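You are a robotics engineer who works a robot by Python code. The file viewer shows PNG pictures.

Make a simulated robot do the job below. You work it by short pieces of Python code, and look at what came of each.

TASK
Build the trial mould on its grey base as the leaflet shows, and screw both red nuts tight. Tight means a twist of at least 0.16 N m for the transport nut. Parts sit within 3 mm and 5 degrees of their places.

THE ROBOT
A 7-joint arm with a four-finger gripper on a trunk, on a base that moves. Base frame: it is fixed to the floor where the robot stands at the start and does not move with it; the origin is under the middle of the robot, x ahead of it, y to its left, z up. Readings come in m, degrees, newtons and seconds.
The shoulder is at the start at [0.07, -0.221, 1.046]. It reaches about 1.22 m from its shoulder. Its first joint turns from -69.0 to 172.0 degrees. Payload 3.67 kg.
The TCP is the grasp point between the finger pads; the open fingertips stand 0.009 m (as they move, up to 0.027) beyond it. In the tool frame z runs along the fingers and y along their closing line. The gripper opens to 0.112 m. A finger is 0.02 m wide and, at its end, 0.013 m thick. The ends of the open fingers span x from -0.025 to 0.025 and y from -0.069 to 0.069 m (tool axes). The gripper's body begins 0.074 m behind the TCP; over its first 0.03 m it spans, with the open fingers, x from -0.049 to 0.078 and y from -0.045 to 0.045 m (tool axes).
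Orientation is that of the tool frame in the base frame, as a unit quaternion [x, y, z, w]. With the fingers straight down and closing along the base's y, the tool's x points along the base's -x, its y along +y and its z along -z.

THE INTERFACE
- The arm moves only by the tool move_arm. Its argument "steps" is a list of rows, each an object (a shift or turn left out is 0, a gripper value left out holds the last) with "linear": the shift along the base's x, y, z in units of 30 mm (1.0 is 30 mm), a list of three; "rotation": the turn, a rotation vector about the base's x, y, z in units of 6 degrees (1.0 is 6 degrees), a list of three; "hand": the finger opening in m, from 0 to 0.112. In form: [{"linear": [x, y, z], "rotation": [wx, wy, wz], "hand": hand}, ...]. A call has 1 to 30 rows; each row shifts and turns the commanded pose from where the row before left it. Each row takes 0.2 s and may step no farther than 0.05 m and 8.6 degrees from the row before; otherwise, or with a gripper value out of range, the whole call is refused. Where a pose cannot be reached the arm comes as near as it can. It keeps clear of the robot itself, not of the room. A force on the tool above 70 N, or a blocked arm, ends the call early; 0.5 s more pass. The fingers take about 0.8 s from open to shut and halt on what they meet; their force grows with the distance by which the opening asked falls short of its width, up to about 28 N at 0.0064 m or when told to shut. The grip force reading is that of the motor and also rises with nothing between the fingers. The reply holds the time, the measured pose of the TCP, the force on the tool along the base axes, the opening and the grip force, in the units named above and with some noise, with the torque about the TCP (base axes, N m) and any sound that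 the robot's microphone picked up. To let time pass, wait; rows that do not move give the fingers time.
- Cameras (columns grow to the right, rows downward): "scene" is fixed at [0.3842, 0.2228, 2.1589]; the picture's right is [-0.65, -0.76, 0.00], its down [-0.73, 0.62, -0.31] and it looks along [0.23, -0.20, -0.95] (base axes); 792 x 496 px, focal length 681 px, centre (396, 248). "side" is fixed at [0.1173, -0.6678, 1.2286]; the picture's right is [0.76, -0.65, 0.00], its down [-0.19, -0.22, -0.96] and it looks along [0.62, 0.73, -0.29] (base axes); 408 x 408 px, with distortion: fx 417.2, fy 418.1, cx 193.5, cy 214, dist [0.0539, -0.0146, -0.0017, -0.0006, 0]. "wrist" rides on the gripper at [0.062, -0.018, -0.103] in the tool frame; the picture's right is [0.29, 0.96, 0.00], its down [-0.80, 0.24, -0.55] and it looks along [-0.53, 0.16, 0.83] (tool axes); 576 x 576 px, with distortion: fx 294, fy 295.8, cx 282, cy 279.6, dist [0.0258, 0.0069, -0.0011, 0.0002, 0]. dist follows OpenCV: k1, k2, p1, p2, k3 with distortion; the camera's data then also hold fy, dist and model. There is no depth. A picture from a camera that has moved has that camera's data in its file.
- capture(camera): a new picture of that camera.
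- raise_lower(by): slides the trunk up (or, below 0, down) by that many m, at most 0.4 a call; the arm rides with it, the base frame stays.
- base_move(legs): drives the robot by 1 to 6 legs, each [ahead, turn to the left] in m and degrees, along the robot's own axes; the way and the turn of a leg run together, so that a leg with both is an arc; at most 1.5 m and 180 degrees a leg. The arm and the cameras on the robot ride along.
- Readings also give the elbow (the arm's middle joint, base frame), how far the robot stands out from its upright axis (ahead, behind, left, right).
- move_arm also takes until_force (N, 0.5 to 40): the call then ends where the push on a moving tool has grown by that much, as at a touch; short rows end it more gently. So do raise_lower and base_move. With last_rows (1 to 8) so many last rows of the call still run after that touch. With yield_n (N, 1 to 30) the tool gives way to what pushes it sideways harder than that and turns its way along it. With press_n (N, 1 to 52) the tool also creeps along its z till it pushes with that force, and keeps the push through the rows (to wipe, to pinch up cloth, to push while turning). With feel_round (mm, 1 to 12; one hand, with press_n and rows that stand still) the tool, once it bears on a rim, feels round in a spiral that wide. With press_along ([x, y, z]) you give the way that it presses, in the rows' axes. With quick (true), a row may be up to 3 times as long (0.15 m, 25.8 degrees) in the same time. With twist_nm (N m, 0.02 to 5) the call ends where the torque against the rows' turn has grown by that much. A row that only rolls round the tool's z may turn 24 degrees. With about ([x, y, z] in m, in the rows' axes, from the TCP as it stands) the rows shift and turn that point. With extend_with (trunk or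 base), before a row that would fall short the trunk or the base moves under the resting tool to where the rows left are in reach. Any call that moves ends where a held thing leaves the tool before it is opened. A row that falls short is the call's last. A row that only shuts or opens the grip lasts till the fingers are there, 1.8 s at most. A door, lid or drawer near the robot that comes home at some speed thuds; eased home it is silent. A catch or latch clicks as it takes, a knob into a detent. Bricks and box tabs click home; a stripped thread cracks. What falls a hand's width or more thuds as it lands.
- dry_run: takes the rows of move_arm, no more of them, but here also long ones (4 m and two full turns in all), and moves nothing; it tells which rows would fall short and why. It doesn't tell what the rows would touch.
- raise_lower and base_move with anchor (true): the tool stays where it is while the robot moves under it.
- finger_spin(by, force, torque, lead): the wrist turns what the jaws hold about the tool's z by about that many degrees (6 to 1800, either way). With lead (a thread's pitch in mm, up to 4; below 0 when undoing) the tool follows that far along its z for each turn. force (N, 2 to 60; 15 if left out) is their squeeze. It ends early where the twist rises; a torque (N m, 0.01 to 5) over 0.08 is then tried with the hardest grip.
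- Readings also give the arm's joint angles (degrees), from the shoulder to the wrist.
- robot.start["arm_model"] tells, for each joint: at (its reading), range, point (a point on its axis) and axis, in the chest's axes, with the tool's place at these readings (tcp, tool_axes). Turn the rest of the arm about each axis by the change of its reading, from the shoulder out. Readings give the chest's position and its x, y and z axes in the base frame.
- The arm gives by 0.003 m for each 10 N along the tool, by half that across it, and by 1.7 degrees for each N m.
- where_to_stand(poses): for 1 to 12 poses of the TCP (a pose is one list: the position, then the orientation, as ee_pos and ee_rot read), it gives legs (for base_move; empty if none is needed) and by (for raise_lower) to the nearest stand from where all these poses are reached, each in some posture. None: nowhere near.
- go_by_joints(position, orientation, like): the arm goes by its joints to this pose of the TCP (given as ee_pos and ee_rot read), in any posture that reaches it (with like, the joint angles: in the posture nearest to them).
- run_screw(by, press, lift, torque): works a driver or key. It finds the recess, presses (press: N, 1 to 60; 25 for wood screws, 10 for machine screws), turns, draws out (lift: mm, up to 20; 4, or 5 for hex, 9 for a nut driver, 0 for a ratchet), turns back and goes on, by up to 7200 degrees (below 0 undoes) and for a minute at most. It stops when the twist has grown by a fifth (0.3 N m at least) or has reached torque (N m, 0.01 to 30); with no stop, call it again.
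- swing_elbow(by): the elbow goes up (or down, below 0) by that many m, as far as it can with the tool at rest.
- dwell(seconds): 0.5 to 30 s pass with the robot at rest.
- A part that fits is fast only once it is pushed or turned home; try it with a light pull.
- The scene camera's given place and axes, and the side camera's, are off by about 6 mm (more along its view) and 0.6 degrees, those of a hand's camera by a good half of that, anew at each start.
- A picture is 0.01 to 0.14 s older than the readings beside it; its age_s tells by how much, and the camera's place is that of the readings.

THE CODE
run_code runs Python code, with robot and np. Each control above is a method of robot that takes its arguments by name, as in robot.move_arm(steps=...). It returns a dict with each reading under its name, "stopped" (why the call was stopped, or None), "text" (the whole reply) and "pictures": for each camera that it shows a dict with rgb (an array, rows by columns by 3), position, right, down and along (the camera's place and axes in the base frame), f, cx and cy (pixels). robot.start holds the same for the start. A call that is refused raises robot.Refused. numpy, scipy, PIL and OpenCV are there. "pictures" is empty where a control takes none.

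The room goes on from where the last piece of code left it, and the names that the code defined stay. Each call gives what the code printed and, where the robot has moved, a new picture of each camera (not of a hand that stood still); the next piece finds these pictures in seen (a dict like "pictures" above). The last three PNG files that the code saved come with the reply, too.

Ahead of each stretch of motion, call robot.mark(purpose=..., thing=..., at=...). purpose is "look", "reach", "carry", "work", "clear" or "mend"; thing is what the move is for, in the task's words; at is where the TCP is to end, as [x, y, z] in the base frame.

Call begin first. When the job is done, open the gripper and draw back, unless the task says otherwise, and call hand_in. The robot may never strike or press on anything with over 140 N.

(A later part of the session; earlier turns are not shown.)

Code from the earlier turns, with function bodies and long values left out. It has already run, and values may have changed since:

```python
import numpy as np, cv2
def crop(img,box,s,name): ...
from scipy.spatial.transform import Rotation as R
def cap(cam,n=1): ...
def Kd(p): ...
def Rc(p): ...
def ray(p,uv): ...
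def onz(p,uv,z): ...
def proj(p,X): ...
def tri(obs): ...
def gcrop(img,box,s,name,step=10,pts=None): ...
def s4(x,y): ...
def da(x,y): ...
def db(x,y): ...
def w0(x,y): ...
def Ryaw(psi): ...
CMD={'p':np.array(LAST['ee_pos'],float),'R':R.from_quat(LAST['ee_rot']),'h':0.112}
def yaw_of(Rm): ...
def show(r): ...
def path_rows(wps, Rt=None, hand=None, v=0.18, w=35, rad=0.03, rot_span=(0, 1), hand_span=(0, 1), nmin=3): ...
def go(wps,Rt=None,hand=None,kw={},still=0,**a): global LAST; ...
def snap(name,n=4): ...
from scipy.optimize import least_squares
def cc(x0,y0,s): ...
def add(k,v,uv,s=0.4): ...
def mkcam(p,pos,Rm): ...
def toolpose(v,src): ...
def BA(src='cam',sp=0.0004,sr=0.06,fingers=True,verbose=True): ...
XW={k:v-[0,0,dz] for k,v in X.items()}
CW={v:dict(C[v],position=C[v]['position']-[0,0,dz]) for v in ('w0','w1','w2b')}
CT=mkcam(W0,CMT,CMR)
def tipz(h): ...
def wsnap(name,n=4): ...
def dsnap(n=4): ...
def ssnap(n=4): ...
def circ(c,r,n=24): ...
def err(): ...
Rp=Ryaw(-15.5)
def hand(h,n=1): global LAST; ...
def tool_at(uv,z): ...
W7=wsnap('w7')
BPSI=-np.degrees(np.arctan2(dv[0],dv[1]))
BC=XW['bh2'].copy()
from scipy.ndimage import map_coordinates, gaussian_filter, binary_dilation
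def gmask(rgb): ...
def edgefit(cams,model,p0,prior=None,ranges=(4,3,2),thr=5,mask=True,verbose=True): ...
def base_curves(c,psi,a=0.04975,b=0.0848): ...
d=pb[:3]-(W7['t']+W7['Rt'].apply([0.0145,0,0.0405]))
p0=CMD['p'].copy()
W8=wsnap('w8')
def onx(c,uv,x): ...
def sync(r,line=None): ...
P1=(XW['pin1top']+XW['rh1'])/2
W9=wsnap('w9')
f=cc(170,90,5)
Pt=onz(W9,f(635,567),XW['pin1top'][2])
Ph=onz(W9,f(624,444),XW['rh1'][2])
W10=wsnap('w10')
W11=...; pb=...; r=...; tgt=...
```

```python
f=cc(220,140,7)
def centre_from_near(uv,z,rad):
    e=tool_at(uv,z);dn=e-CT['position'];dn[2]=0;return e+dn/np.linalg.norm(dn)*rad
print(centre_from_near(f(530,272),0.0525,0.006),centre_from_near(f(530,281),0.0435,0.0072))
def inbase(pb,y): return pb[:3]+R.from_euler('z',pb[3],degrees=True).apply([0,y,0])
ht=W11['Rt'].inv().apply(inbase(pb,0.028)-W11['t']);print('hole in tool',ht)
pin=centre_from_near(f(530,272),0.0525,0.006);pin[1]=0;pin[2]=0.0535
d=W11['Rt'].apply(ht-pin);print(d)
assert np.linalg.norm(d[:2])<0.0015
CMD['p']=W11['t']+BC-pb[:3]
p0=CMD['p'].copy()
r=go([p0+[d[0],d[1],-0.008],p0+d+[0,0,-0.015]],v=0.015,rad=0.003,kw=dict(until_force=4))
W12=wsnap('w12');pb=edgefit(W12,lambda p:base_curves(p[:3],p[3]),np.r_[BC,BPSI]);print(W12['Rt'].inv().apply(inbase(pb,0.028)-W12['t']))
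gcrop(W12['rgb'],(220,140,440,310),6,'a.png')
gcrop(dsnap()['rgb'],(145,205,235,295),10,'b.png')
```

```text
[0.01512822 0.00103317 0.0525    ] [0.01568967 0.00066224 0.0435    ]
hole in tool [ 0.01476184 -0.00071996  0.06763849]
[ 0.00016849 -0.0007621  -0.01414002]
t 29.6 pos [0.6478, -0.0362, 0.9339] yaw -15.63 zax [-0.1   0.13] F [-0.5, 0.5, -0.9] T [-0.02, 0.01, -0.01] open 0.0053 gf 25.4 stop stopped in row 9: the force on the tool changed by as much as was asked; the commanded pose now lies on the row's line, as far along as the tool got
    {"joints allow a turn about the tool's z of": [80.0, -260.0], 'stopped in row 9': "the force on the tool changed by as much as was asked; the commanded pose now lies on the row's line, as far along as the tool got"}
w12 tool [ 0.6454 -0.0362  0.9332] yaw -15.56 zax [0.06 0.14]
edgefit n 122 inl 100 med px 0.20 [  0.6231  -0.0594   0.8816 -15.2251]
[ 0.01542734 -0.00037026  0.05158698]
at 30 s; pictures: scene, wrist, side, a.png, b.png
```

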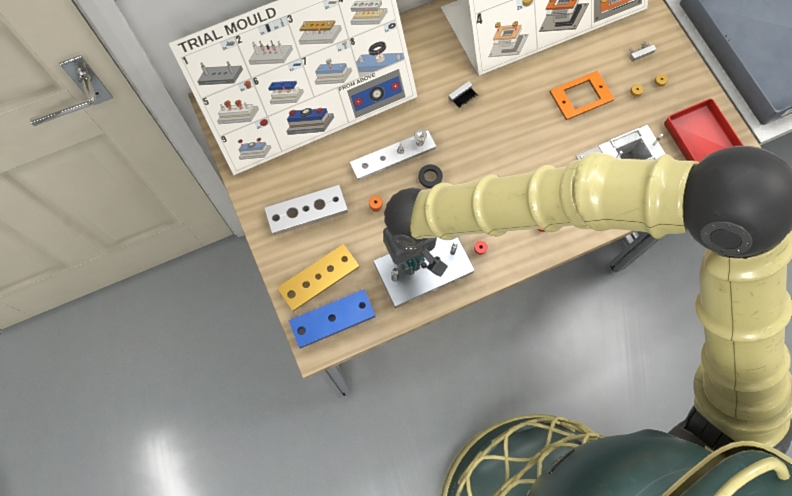

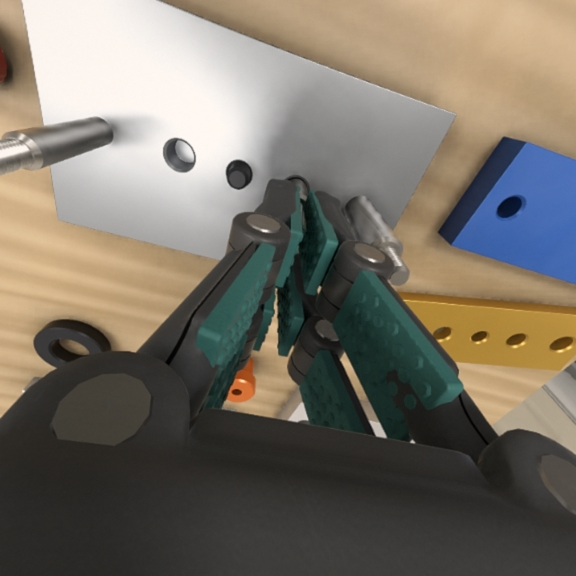

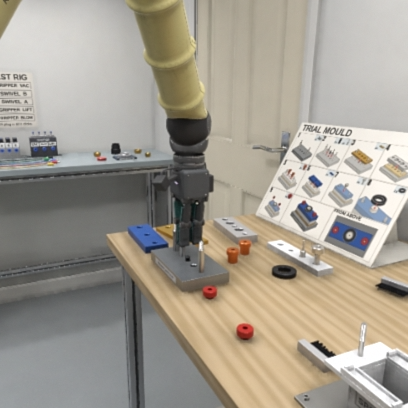

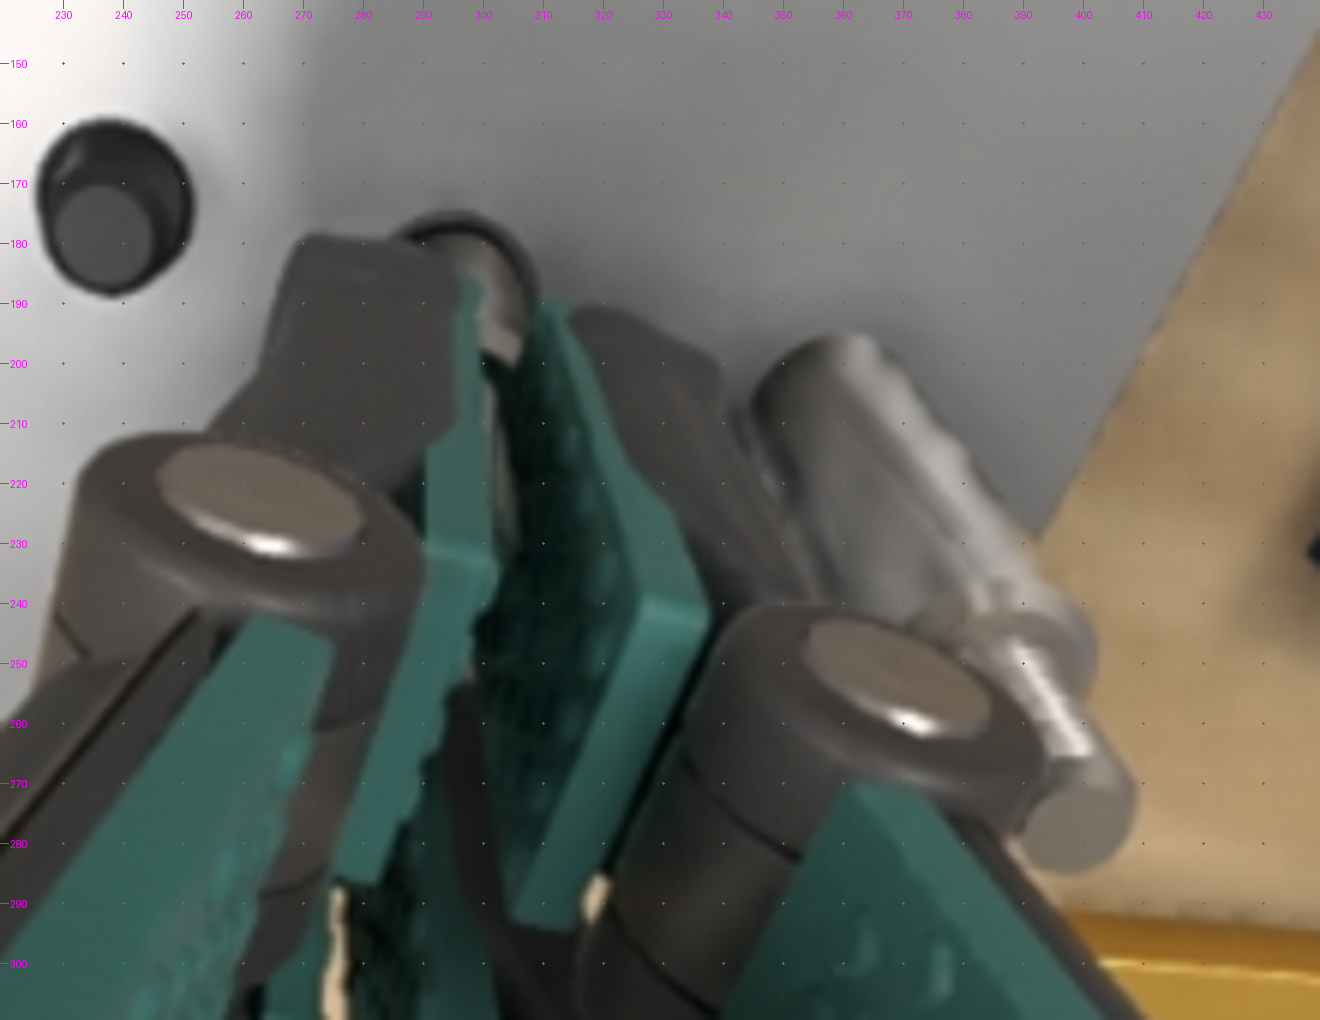

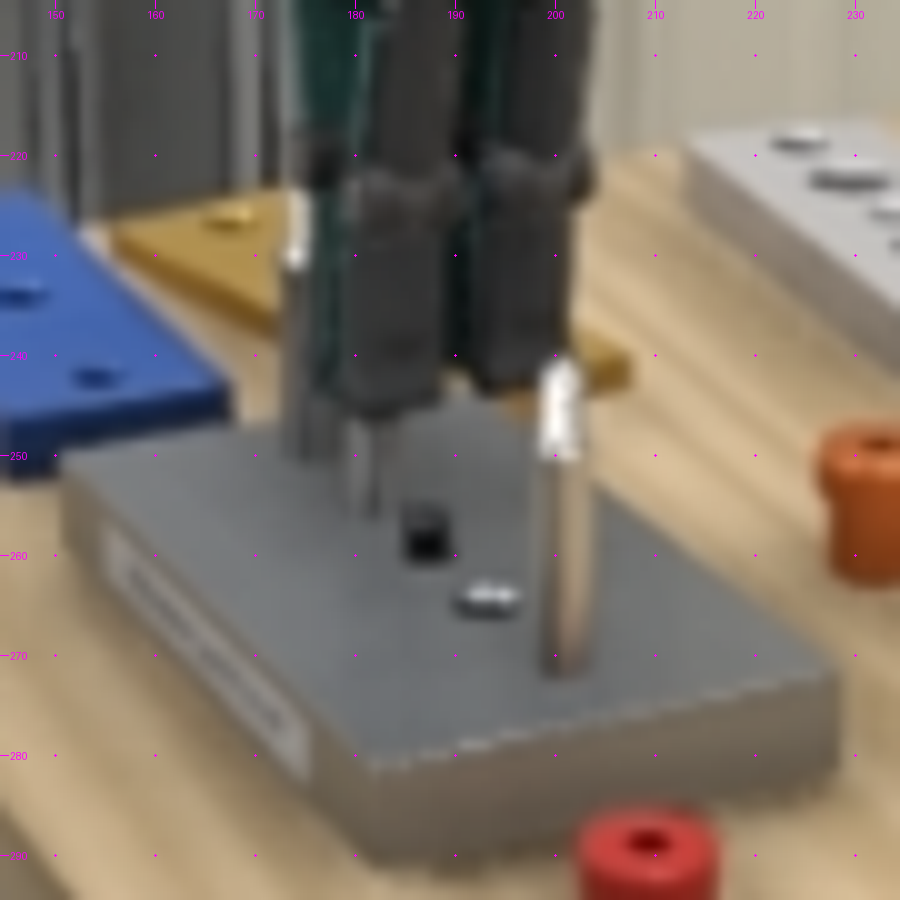

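```python
CMD['p']=W12['t']+BC-pb[:3]
p0=CMD['p'].copy();d=Rp.apply([0.0005,-0.0003,0])
r=go([p0+d+[0,0,-0.0002],p0+d+[0,0,-0.0125]],v=0.008,rad=0.0002,kw=dict(until_force=8))
W12=wsnap('w12');pb=edgefit(W12,lambda p:base_curves(p[:3],p[3]),np.r_[BC,BPSI]);print(W12['Rt'].inv().apply(inbase(pb,0.028)-W12['t']))
gcrop(W12['rgb'],(220,140,440,310),6,'a.png')
gcrop(dsnap()['rgb'],(145,205,235,295),10,'b.png')
```

```text
t 32.1 pos [0.6454, -0.0362, 0.9218] yaw -15.63 zax [0.02 0.11] F [-0.6, 0.3, 0.6] T [-0.03, 0.01, -0.01] open 0.0053 gf 25.1 stop None
    {"joints allow a turn about the tool's z of": [80.0, -260.0]}
w12 tool [ 0.6442 -0.0367  0.9219] yaw -15.62 zax [-0.11  0.17]
edgefit n 118 inl 95 med px 0.30 [  0.6226  -0.0595   0.8825 -15.3256]
[0.01462708 0.00010635 0.0394334 ]
at 32 s; pictures: scene, wrist, side, a.png, b.png
```

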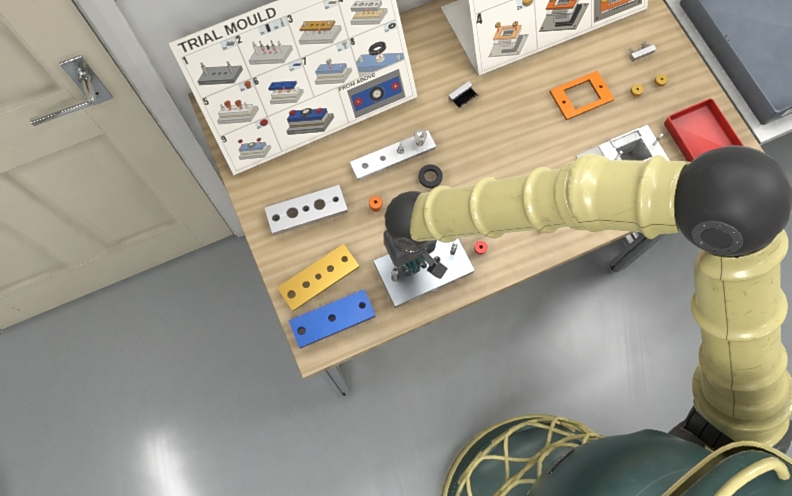

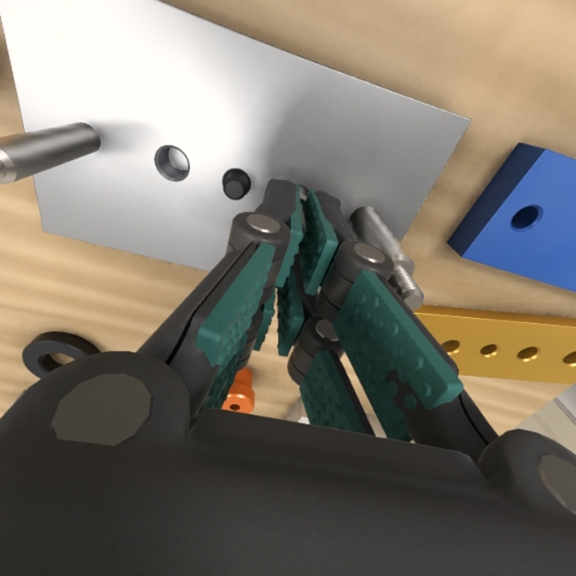

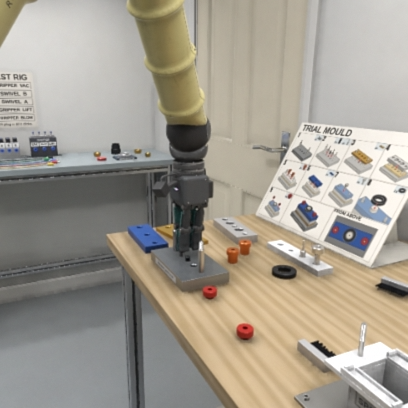

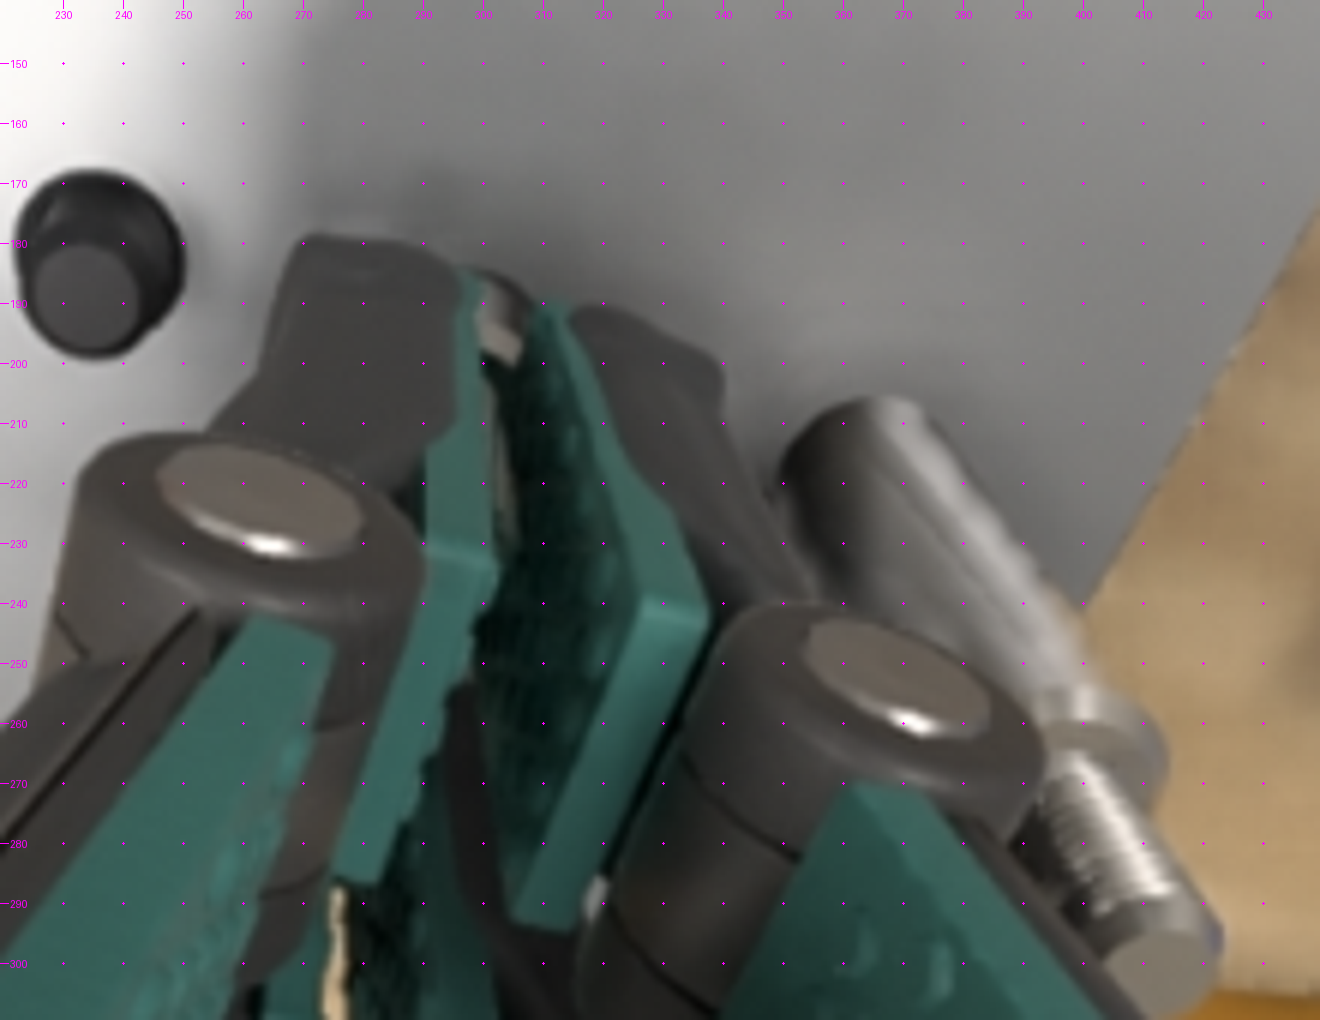

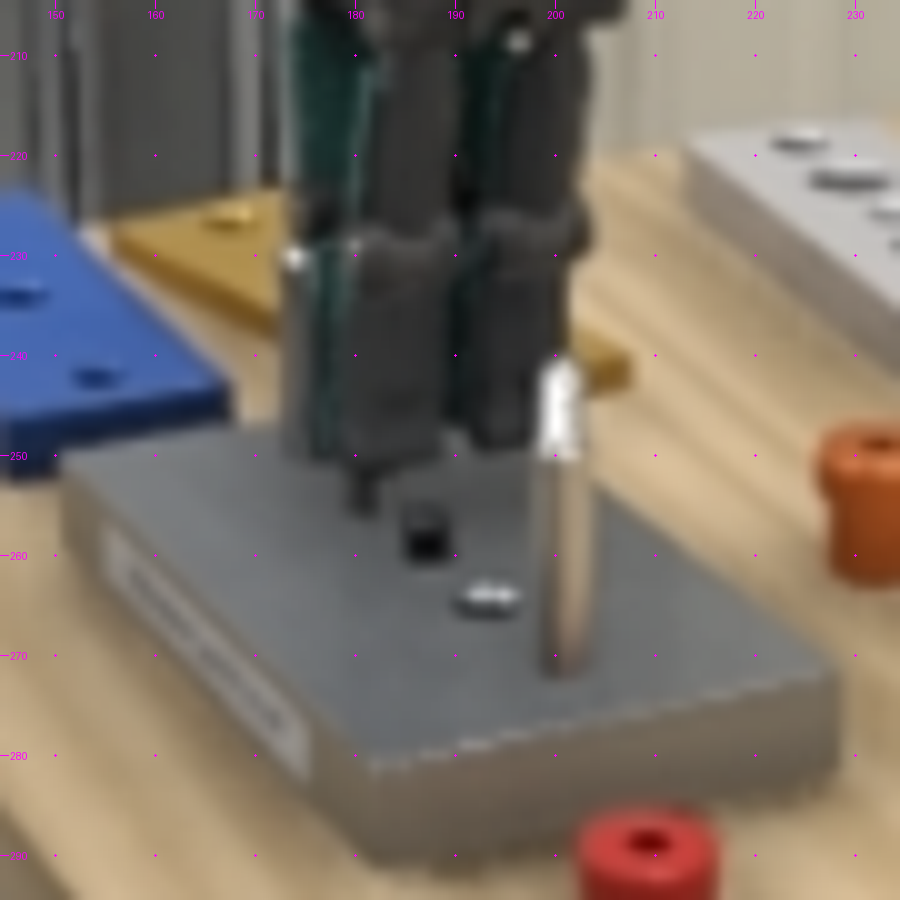

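```python
CMD['p']=W12['t']+BC-pb[:3]
r=go([CMD['p']+[0,0,-0.004]],v=0.008,kw=dict(until_force=4))
W12=wsnap('w12');pb=edgefit(W12,lambda p:base_curves(p[:3],p[3]),np.r_[BC,BPSI]);print(W12['Rt'].inv().apply(inbase(pb,0.028)-W12['t']))
CMD['p']=W12['t']+BC-pb[:3]
robot.mark(purpose='clear',thing='left core pin',at=(CMD['p']+[0,0,0.04]).tolist())
hand(0.0125)
P2=(XW['pin2top']+XW['rh3'])/2
tgt=P2-Rp.apply([0.015,0,0]);tgt[2]=0.945
robot.mark(purpose='reach',thing='right core pin',at=[tgt[0],tgt[1],0.916])
r=go([[CMD['p'][0],CMD['p'][1],0.985],[tgt[0],tgt[1],0.985],tgt],hand=0.017,hand_span=(0.5,0.8),v=0.17,rad=0.035,still=1)
W9=wsnap('w13')
gcrop(W9['rgb'],(170,90,450,300),5,'a.png',pts=np.r_[proj(W9,circ(XW['pin2top'],0.0025,12)),proj(W9,circ(XW['rh3'],0.0075)),proj(W9,circ(XW['rh2'],0.0065))])
gcrop(dsnap()['rgb'],(145,205,235,295),10,'b.png')
```

```text
t 33.2 pos [0.6456, -0.0363, 0.9218] yaw -15.63 zax [-0.1   0.13] F [-1.0, 0.2, 0.9] T [0.04, -0.03, 0.0] open 0.0053 gf 26.0 stop stopped in row 3: the force on the tool changed by as much as was asked; the commanded pose now lies on the row's line, as far along as the tool got
    {"joints allow a turn about the tool's z of": [80.0, -260.0], 'stopped in row 3': "the force on the tool changed by as much as was asked; the commanded pose now lies on the row's line, as far along as the tool got"}
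w12 tool [ 0.6443 -0.0368  0.9218] yaw -15.61 zax [-0.14  0.19]
edgefit n 119 inl 96 med px 0.30 [  0.6227  -0.0596   0.8825 -15.3196]
[0.01469512 0.00015002 0.03940561]
t 33.9 pos [0.6457, -0.0365, 0.9216] yaw -15.63 zax [-0.08  0.24] F [1.0, -0.4, -0.1] T [0.01, 0.0, 0.0] open 0.0127 gf 0.0 stop None
    {'mean force': [0.63, -0.13, 0.06], "joints allow a turn about the tool's z of": [80.0, -260.0]}
t 36.8 pos [0.8577, -0.1887, 0.9441] yaw -15.63 zax [ 0.11 -0.02] F [0.0, 0.4, -0.3] T [-0.02, 0.01, -0.02] open 0.0167 gf 0.0 stop None
    {"joints allow a turn about the tool's z of": [160.0, -230.0]}
w13 tool [ 0.8568 -0.1889  0.9425] yaw -15.53 zax [ 0.08 -0.1 ]
at 37 s; pictures: scene, wrist, side, a.png, b.png
```

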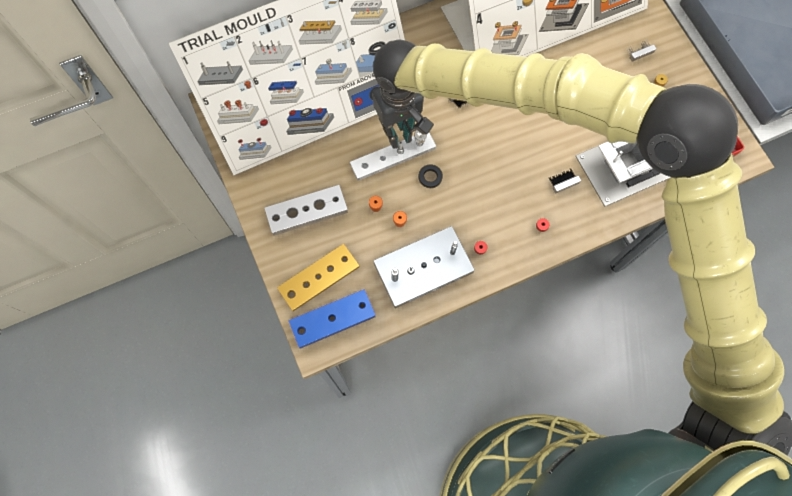

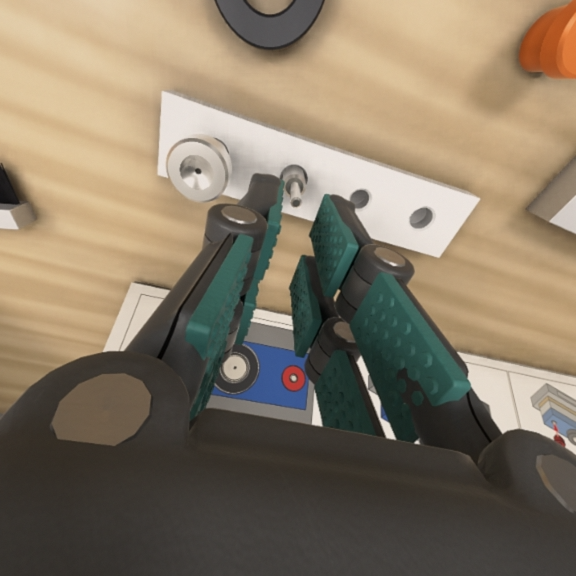

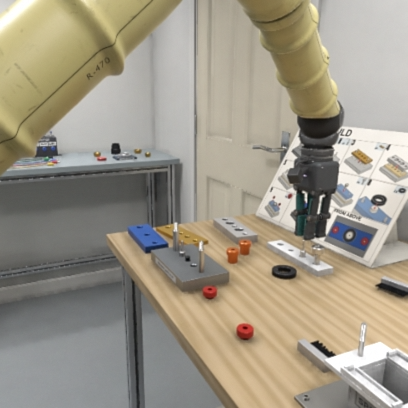

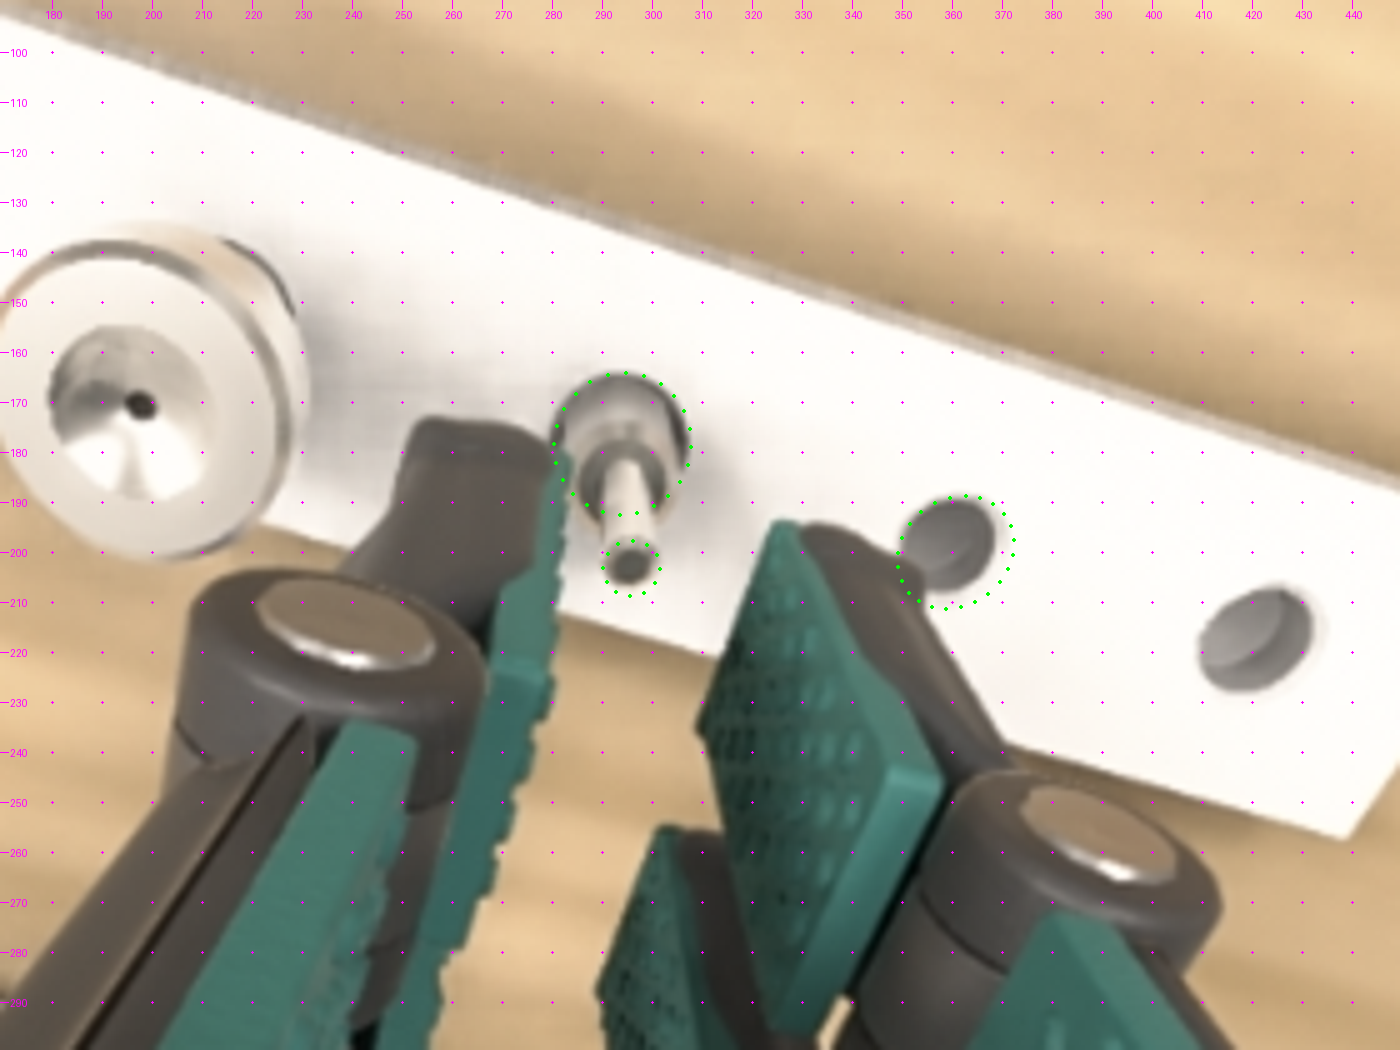

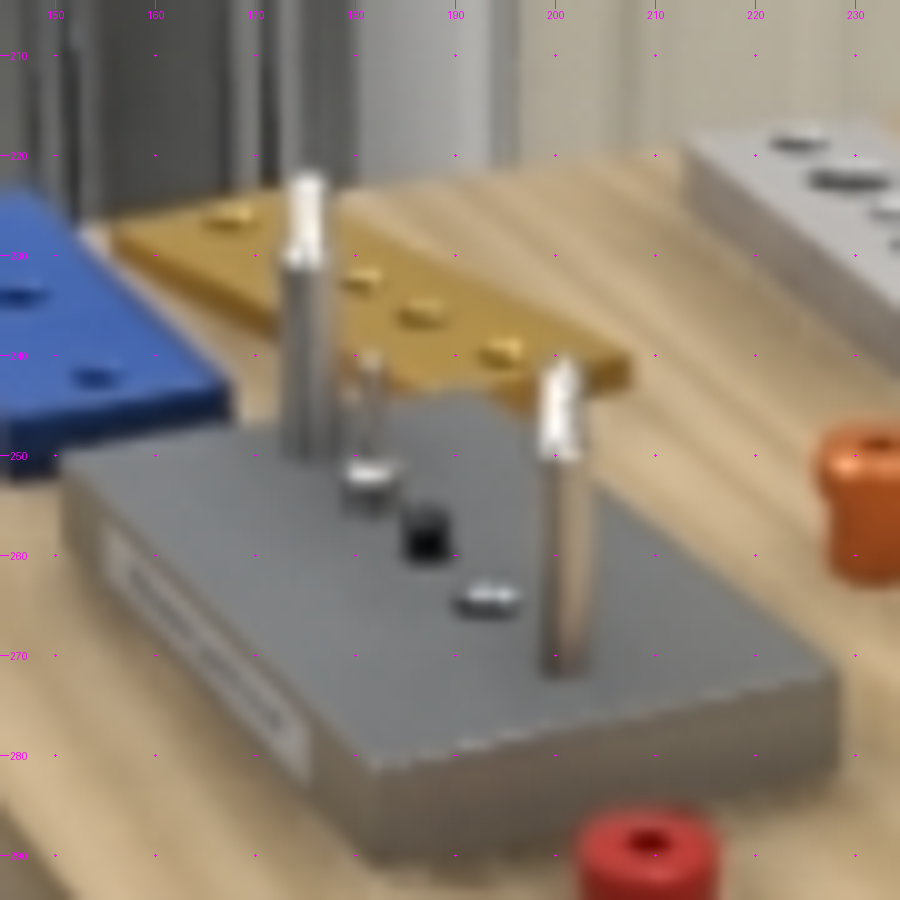

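```python
f=cc(170,90,5)
Pt=onz(W9,f(629,566),XW['pin2top'][2]);Ph=onz(W9,f(620,442),XW['rh3'][2]);print(Pt,Ph)
CMD['p']=W9['t']+(P2-(Pt+Ph)/2);CMD['p'][2]=0.9436;print(CMD['p'])
tgt=P2-Rp.apply([0.015,0,0]);tgt[2]=0.9158
r=go([tgt+[0,0,0.015],tgt],hand=0.013,v=0.05,rad=0.005,still=1)
r=hand(0.0)
W10=wsnap('w14');gcrop(W10['rgb'],(220,140,400,280),7,'a.png')
if 0.002<r['opening']<0.008:
    HR=BC+R.from_euler('z',BPSI,degrees=True).apply([0,-0.028,0])
    PIN=np.array([0.0148,0.0002,0.0535])
    tgt=HR+[0,0,0.008]-Rp.apply(PIN)
    robot.mark(purpose='carry',thing='right core pin',at=(tgt-[0,0,0.022]).tolist())
    r=go([[CMD['p'][0],CMD['p'][1],0.99],[tgt[0],tgt[1],0.99],tgt],v=0.13,rad=[0.045,0.025],still=2)
    W11=wsnap('w15');pb=edgefit(W11,lambda p:base_curves(p[:3],p[3]),np.r_[BC,BPSI])
    print('hole in tool',W11['Rt'].inv().apply(inbase(pb,-0.028)-W11['t']))
    gcrop(W11['rgb'],(220,140,400,280),7,'b.png',pts=proj(W11,np.vstack(base_curves(pb[:3],pb[3]))))
    gcrop(dsnap()['rgb'],(145,195,235,285),10,'c.png')
```

```text
[ 0.84202023 -0.18542755  0.90921957] [ 0.84120294 -0.18517597  0.8723203 ]
[ 0.85716338 -0.18865757  0.9436    ]
t 38.1 pos [0.8556, -0.1902, 0.917] yaw -15.63 zax [ 0.11 -0.02] F [-1.0, -0.1, -0.5] T [0.0, 0.01, 0.02] open 0.0127 gf 0.1 stop None
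    {"joints allow a turn about the tool's z of": [170.0, -230.0]}
t 38.8 pos [0.8555, -0.1899, 0.9173] yaw -15.63 zax [0.02 0.11] F [0.8, 0.9, 0.2] T [0.02, -0.01, -0.03] open 0.0052 gf 26.1 stop None
    {'mean force': [0.24, 0.27, 0.21], "joints allow a turn about the tool's z of": [170.0, -230.0]}
w14 tool [ 0.8549 -0.1897  0.917 ] yaw -15.58 zax [0.18 0.05]
t 42.9 pos [0.6284, -0.0905, 0.9461] yaw -15.63 zax [ 0.11 -0.02] F [-0.3, -0.4, -1.1] T [0.02, -0.02, -0.04] open 0.0052 gf 25.9 stop None
    {'mean force': [-0.27, -0.32, -0.62], "joints allow a turn about the tool's z of": [100.0, -260.0]}
w15 tool [ 0.6284 -0.0904  0.9456] yaw -15.47 zax [0.2  0.02]
edgefit n 113 inl 97 med px 0.19 [  0.623   -0.059    0.8827 -15.0851]
hole in tool [0.01363239 0.00071213 0.06287245]
at 43 s; pictures: scene, wrist, side, a.png, b.png, c.png
```

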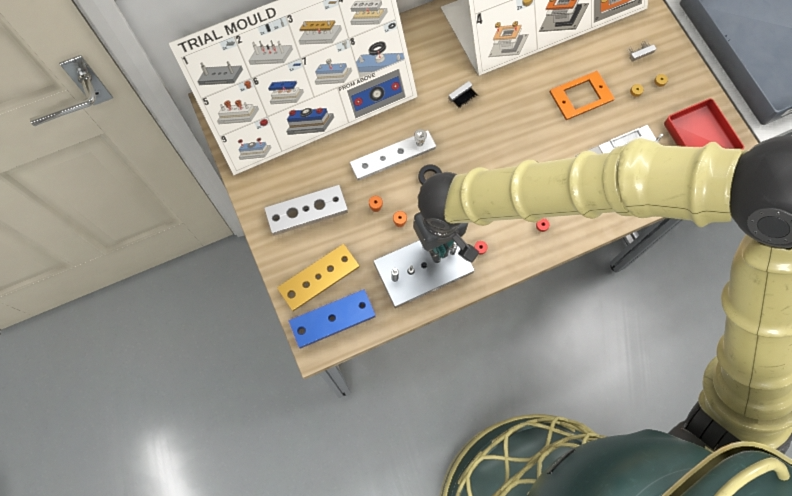

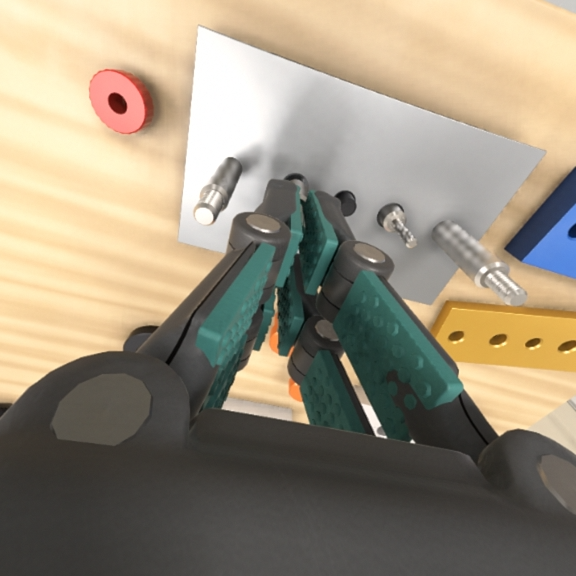

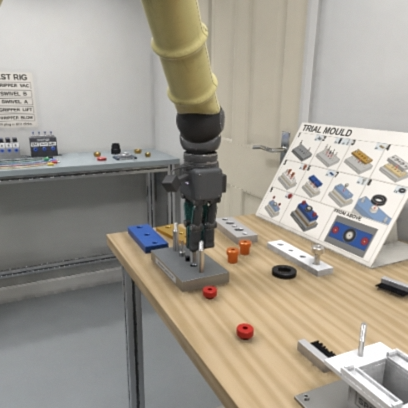

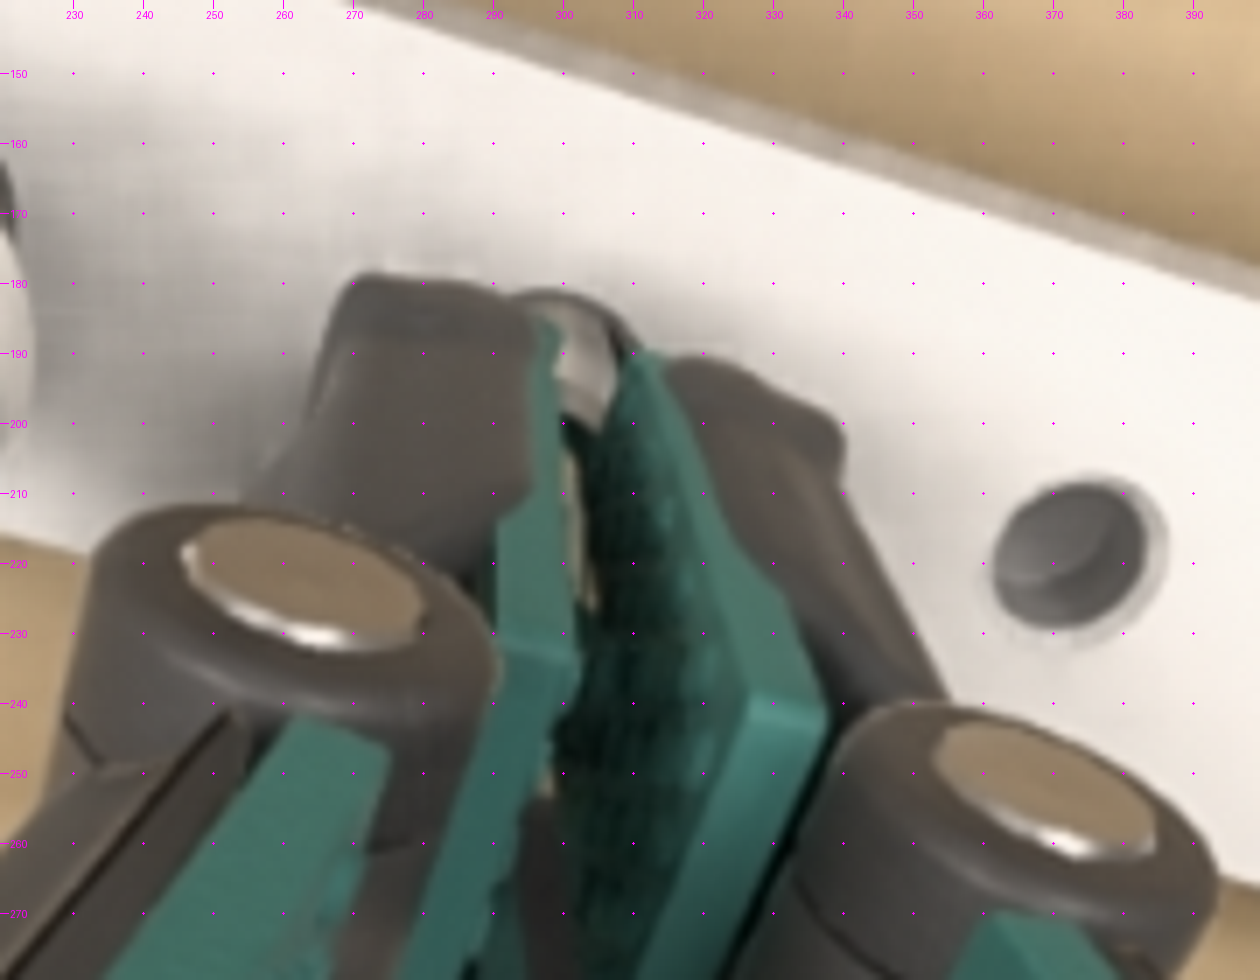

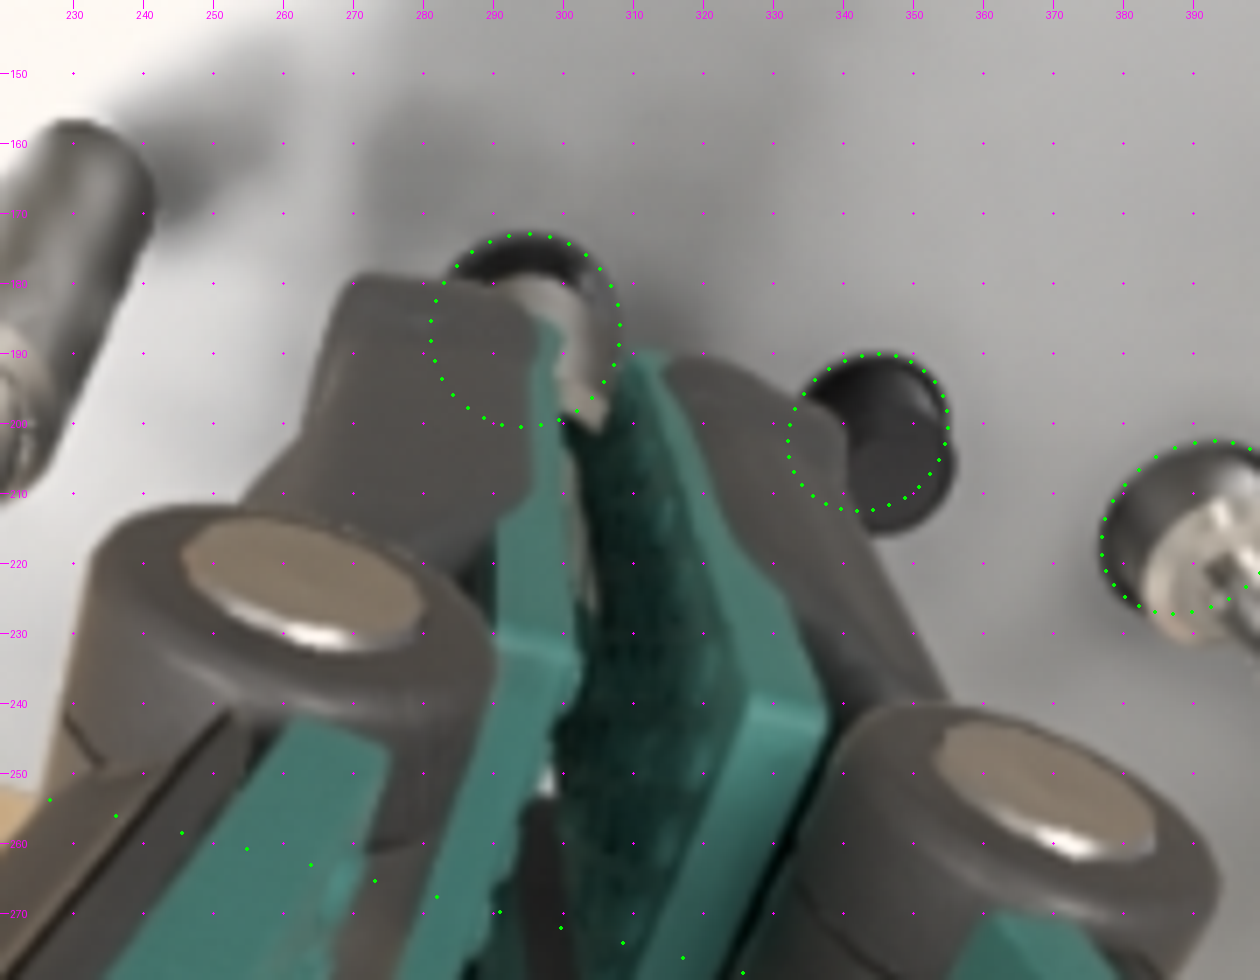

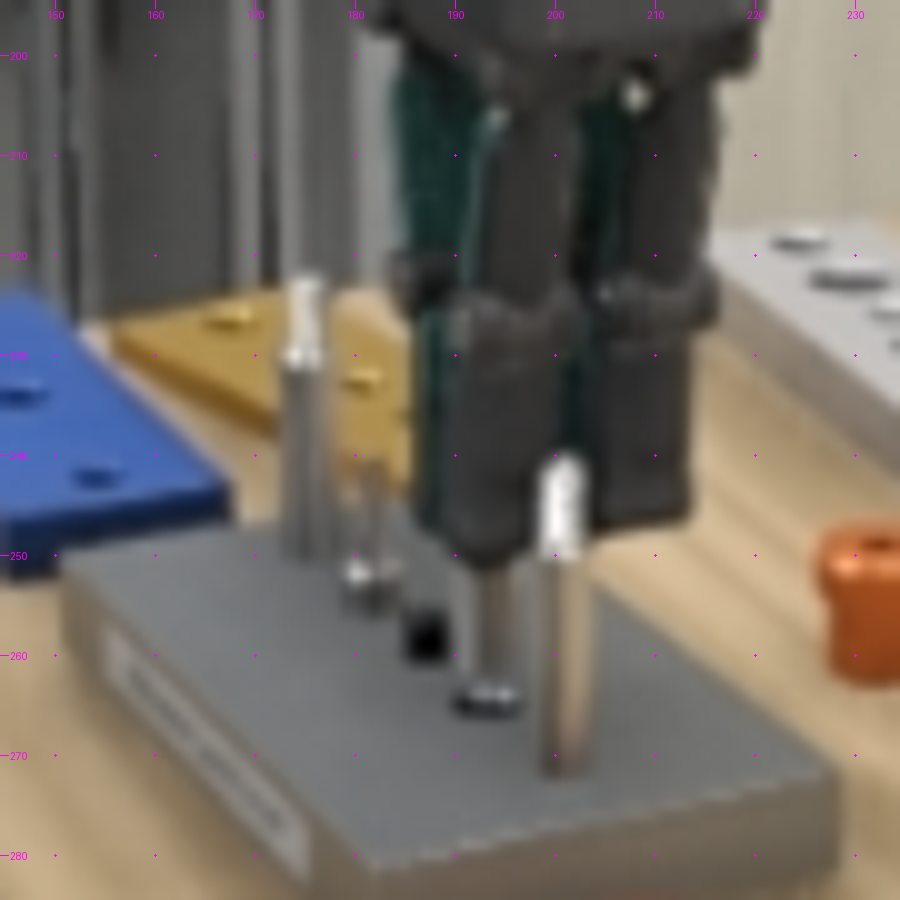

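```python
ht=W11['Rt'].inv().apply(inbase(pb,-0.028)-W11['t'])
d=W11['Rt'].apply(ht-[0.0146,0.0,0.0535]);print(d)
CMD['p']=W11['t']+BC-pb[:3];p0=CMD['p'].copy()
r=go([p0+[d[0],d[1],-0.003],p0+d+[0,0,-0.017]],v=0.012,rad=0.002,kw=dict(until_force=6))
W12=wsnap('w16');pb=edgefit(W12,lambda p:base_curves(p[:3],p[3]),np.r_[BC,BPSI]);print(W12['Rt'].inv().apply(inbase(pb,-0.028)-W12['t']))
gcrop(dsnap()['rgb'],(145,205,235,295),10,'b.png')
# hole sizes of the plates from the pictures taken so far
Sn=ssnap(8)
for k,r0 in [('y1',.0075),('y5',.0065),('g1',.0075),('g5',.0065),('b1',.0075),('b2',.0065),('b3',.0065)]:
    o=[]
    for c in (CW['w0'],Sn):
        q=edgefit(c,lambda p:[circ([p[0],p[1],XW[k][2]],p[2],30)],[XW[k][0],XW[k][1],0.007],ranges=(2,1.5),verbose=False,mask=False);o.append(round(q[2]*2000,1))
    print(k,o)
```

```text
[ 0.00115446  0.000431   -0.00936844]
t 46.4 pos [0.6314, -0.0905, 0.9225] yaw -15.63 zax [0. 0.] F [-1.1, -0.1, 0.2] T [0.02, 0.05, 0.01] open 0.0052 gf 26.1 stop stopped in row 15: the force on the tool changed by as much as was asked; the commanded pose now lies on the row's line, as far along as the tool got
    {"joints allow a turn about the tool's z of": [90.0, -260.0], 'stopped in row 15': "the force on the tool changed by as much as was asked; the commanded pose now lies on the row's line, as far along as the tool got"}
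w16 tool [ 0.6299 -0.091   0.923 ] yaw -15.57 zax [0.06 0.11]
edgefit n 94 inl 85 med px 0.17 [  0.6233  -0.0597   0.8824 -15.1773]
[0.01457522 0.00036065 0.04057583]
y1 [np.float64(14.2), np.float64(15.9)]
y5 [np.float64(11.6), np.float64(12.3)]
g1 [np.float64(13.4), np.float64(14.5)]
g5 [np.float64(10.6), np.float64(11.1)]
b1 [np.float64(14.4), np.float64(15.8)]
b2 [np.float64(13.0), np.float64(14.0)]
b3 [np.float64(11.9), np.float64(12.5)]
at 46 s; pictures: scene, wrist, side, b.png
```

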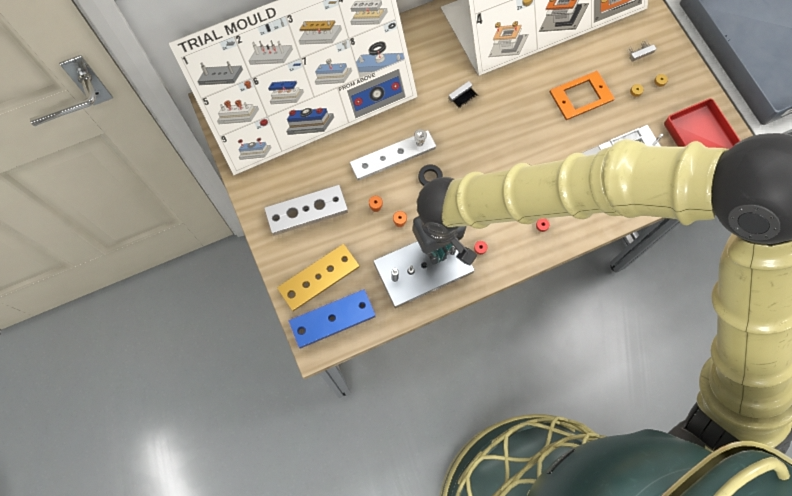

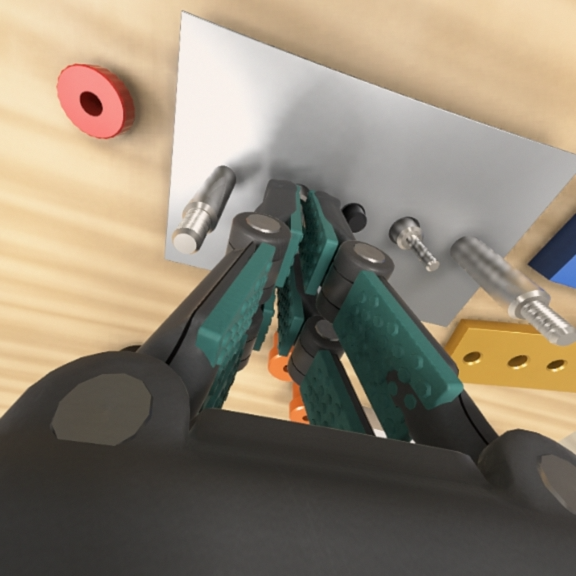

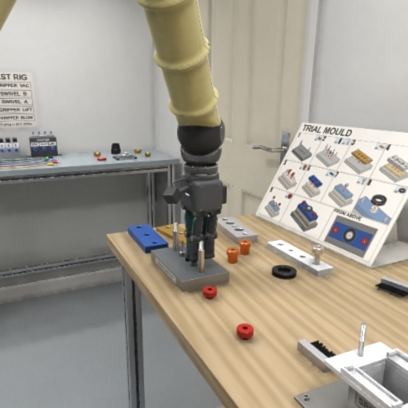

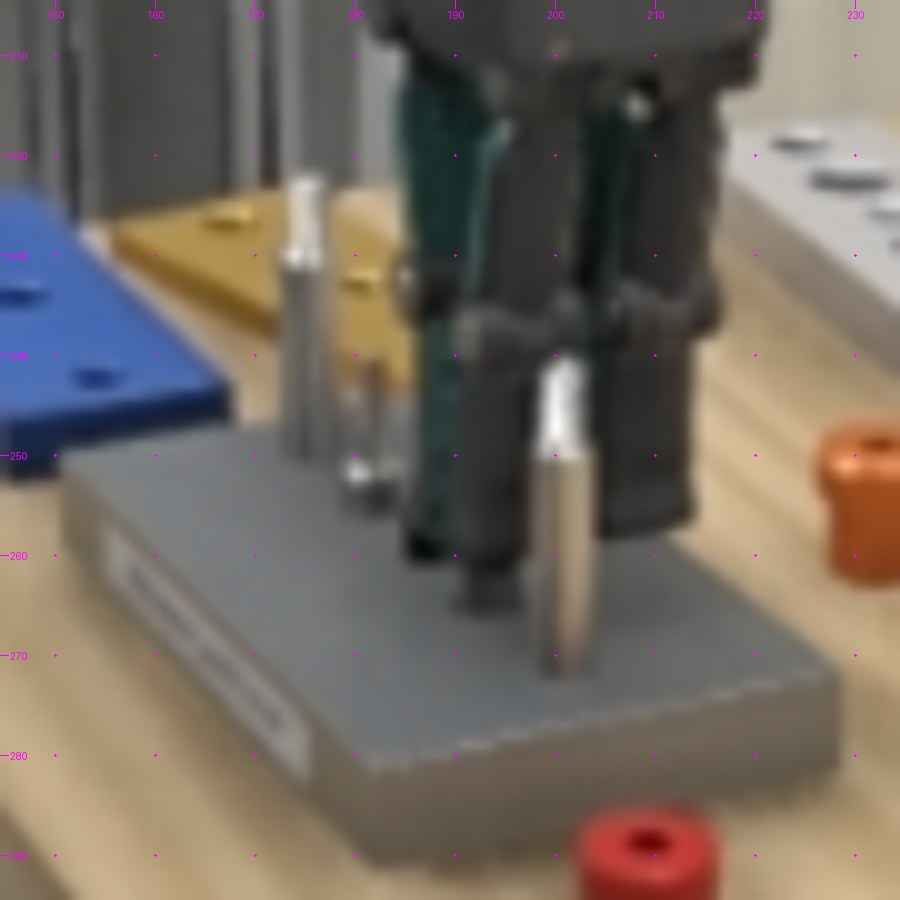

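```python
CMD['p']=W12['t']+BC-pb[:3]
robot.mark(purpose='clear',thing='right core pin',at=(CMD['p']+[0,0,0.05]).tolist())
hand(0.0125)
YC=XW['y3'].copy();YPSI=-4.85
tgt=np.array([YC[0],YC[1],0.925])
wp=[[CMD['p'][0],CMD['p'][1],1.005],[tgt[0],tgt[1],1.0],tgt]
kw=dict(rad=[0.035,0.06],rot_span=(0.17,0.9),hand_span=(0.25,0.8),v=0.16,w=40)
rows,_,_=path_rows(wp,Ryaw(90+YPSI),0.072,**kw);t=robot.dry_run(steps=rows)['text'];print(len(rows),t)
assert 'every row' in t
robot.mark(purpose='reach',thing='yellow plate',at=[tgt[0],tgt[1],0.888])
r=go(wp,Ryaw(90+YPSI),0.072,still=2,**kw)
Wy=wsnap('wy')
def plate_curves(c,psi,holes,a=0.028,b=0.0775,Rm=None):
    Rm=R.from_euler('z',psi,degrees=True) if Rm is None else Rm;c=np.array(c);out=[]
    cs=np.array([[-a,-b,0],[-a,b,0],[a,b,0],[a,-b,0]])
    for i in range(4): out.append(c+Rm.apply(np.linspace(cs[i],cs[(i+1)%4],40 if i%2==0 else 20)[1:-1]))
    for y,rr in holes: out.append(c+Rm.apply(circ([0,y,0],rr,24)))
    return out
YH=[(-.062,.0072),(-.028,.0075),(0,.0065),(.028,.0075),(.062,.0087)]
gcrop(Wy['rgb'],(150,10,440,400),3,'a.png',step=20,pts=proj(Wy,np.vstack(plate_curves(YC,YPSI,YH))))
gcrop(dsnap()['rgb'],(145,205,235,295),10,'b.png')
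```

```text
t 46.9 pos [0.6313, -0.0917, 0.9222] yaw -15.63 zax [0.02 0.11] F [0.6, -0.7, 0.2] T [0.01, 0.01, 0.03] open 0.0129 gf 0.1 stop None
    {'mean force': [-0.48, -0.03, 0.27], "joints allow a turn about the tool's z of": [90.0, -260.0]}
22 every row is in reach
t 51.8 pos [0.7428, 0.111, 0.9241] yaw 85.22 zax [-0.08 -0.08] F [0.7, 0.7, 0.5] T [0.01, 0.0, 0.0] open 0.072 gf 0.0 stop None
    {'mean force': [0.26, 0.09, -0.49], "joints allow a turn about the tool's z of": [130.0, -160.0]}
wy tool [0.7432 0.1123 0.924 ] yaw 85.30 zax [-0.1  -0.05]
at 52 s; pictures: scene, wrist, side, a.png, b.png
```

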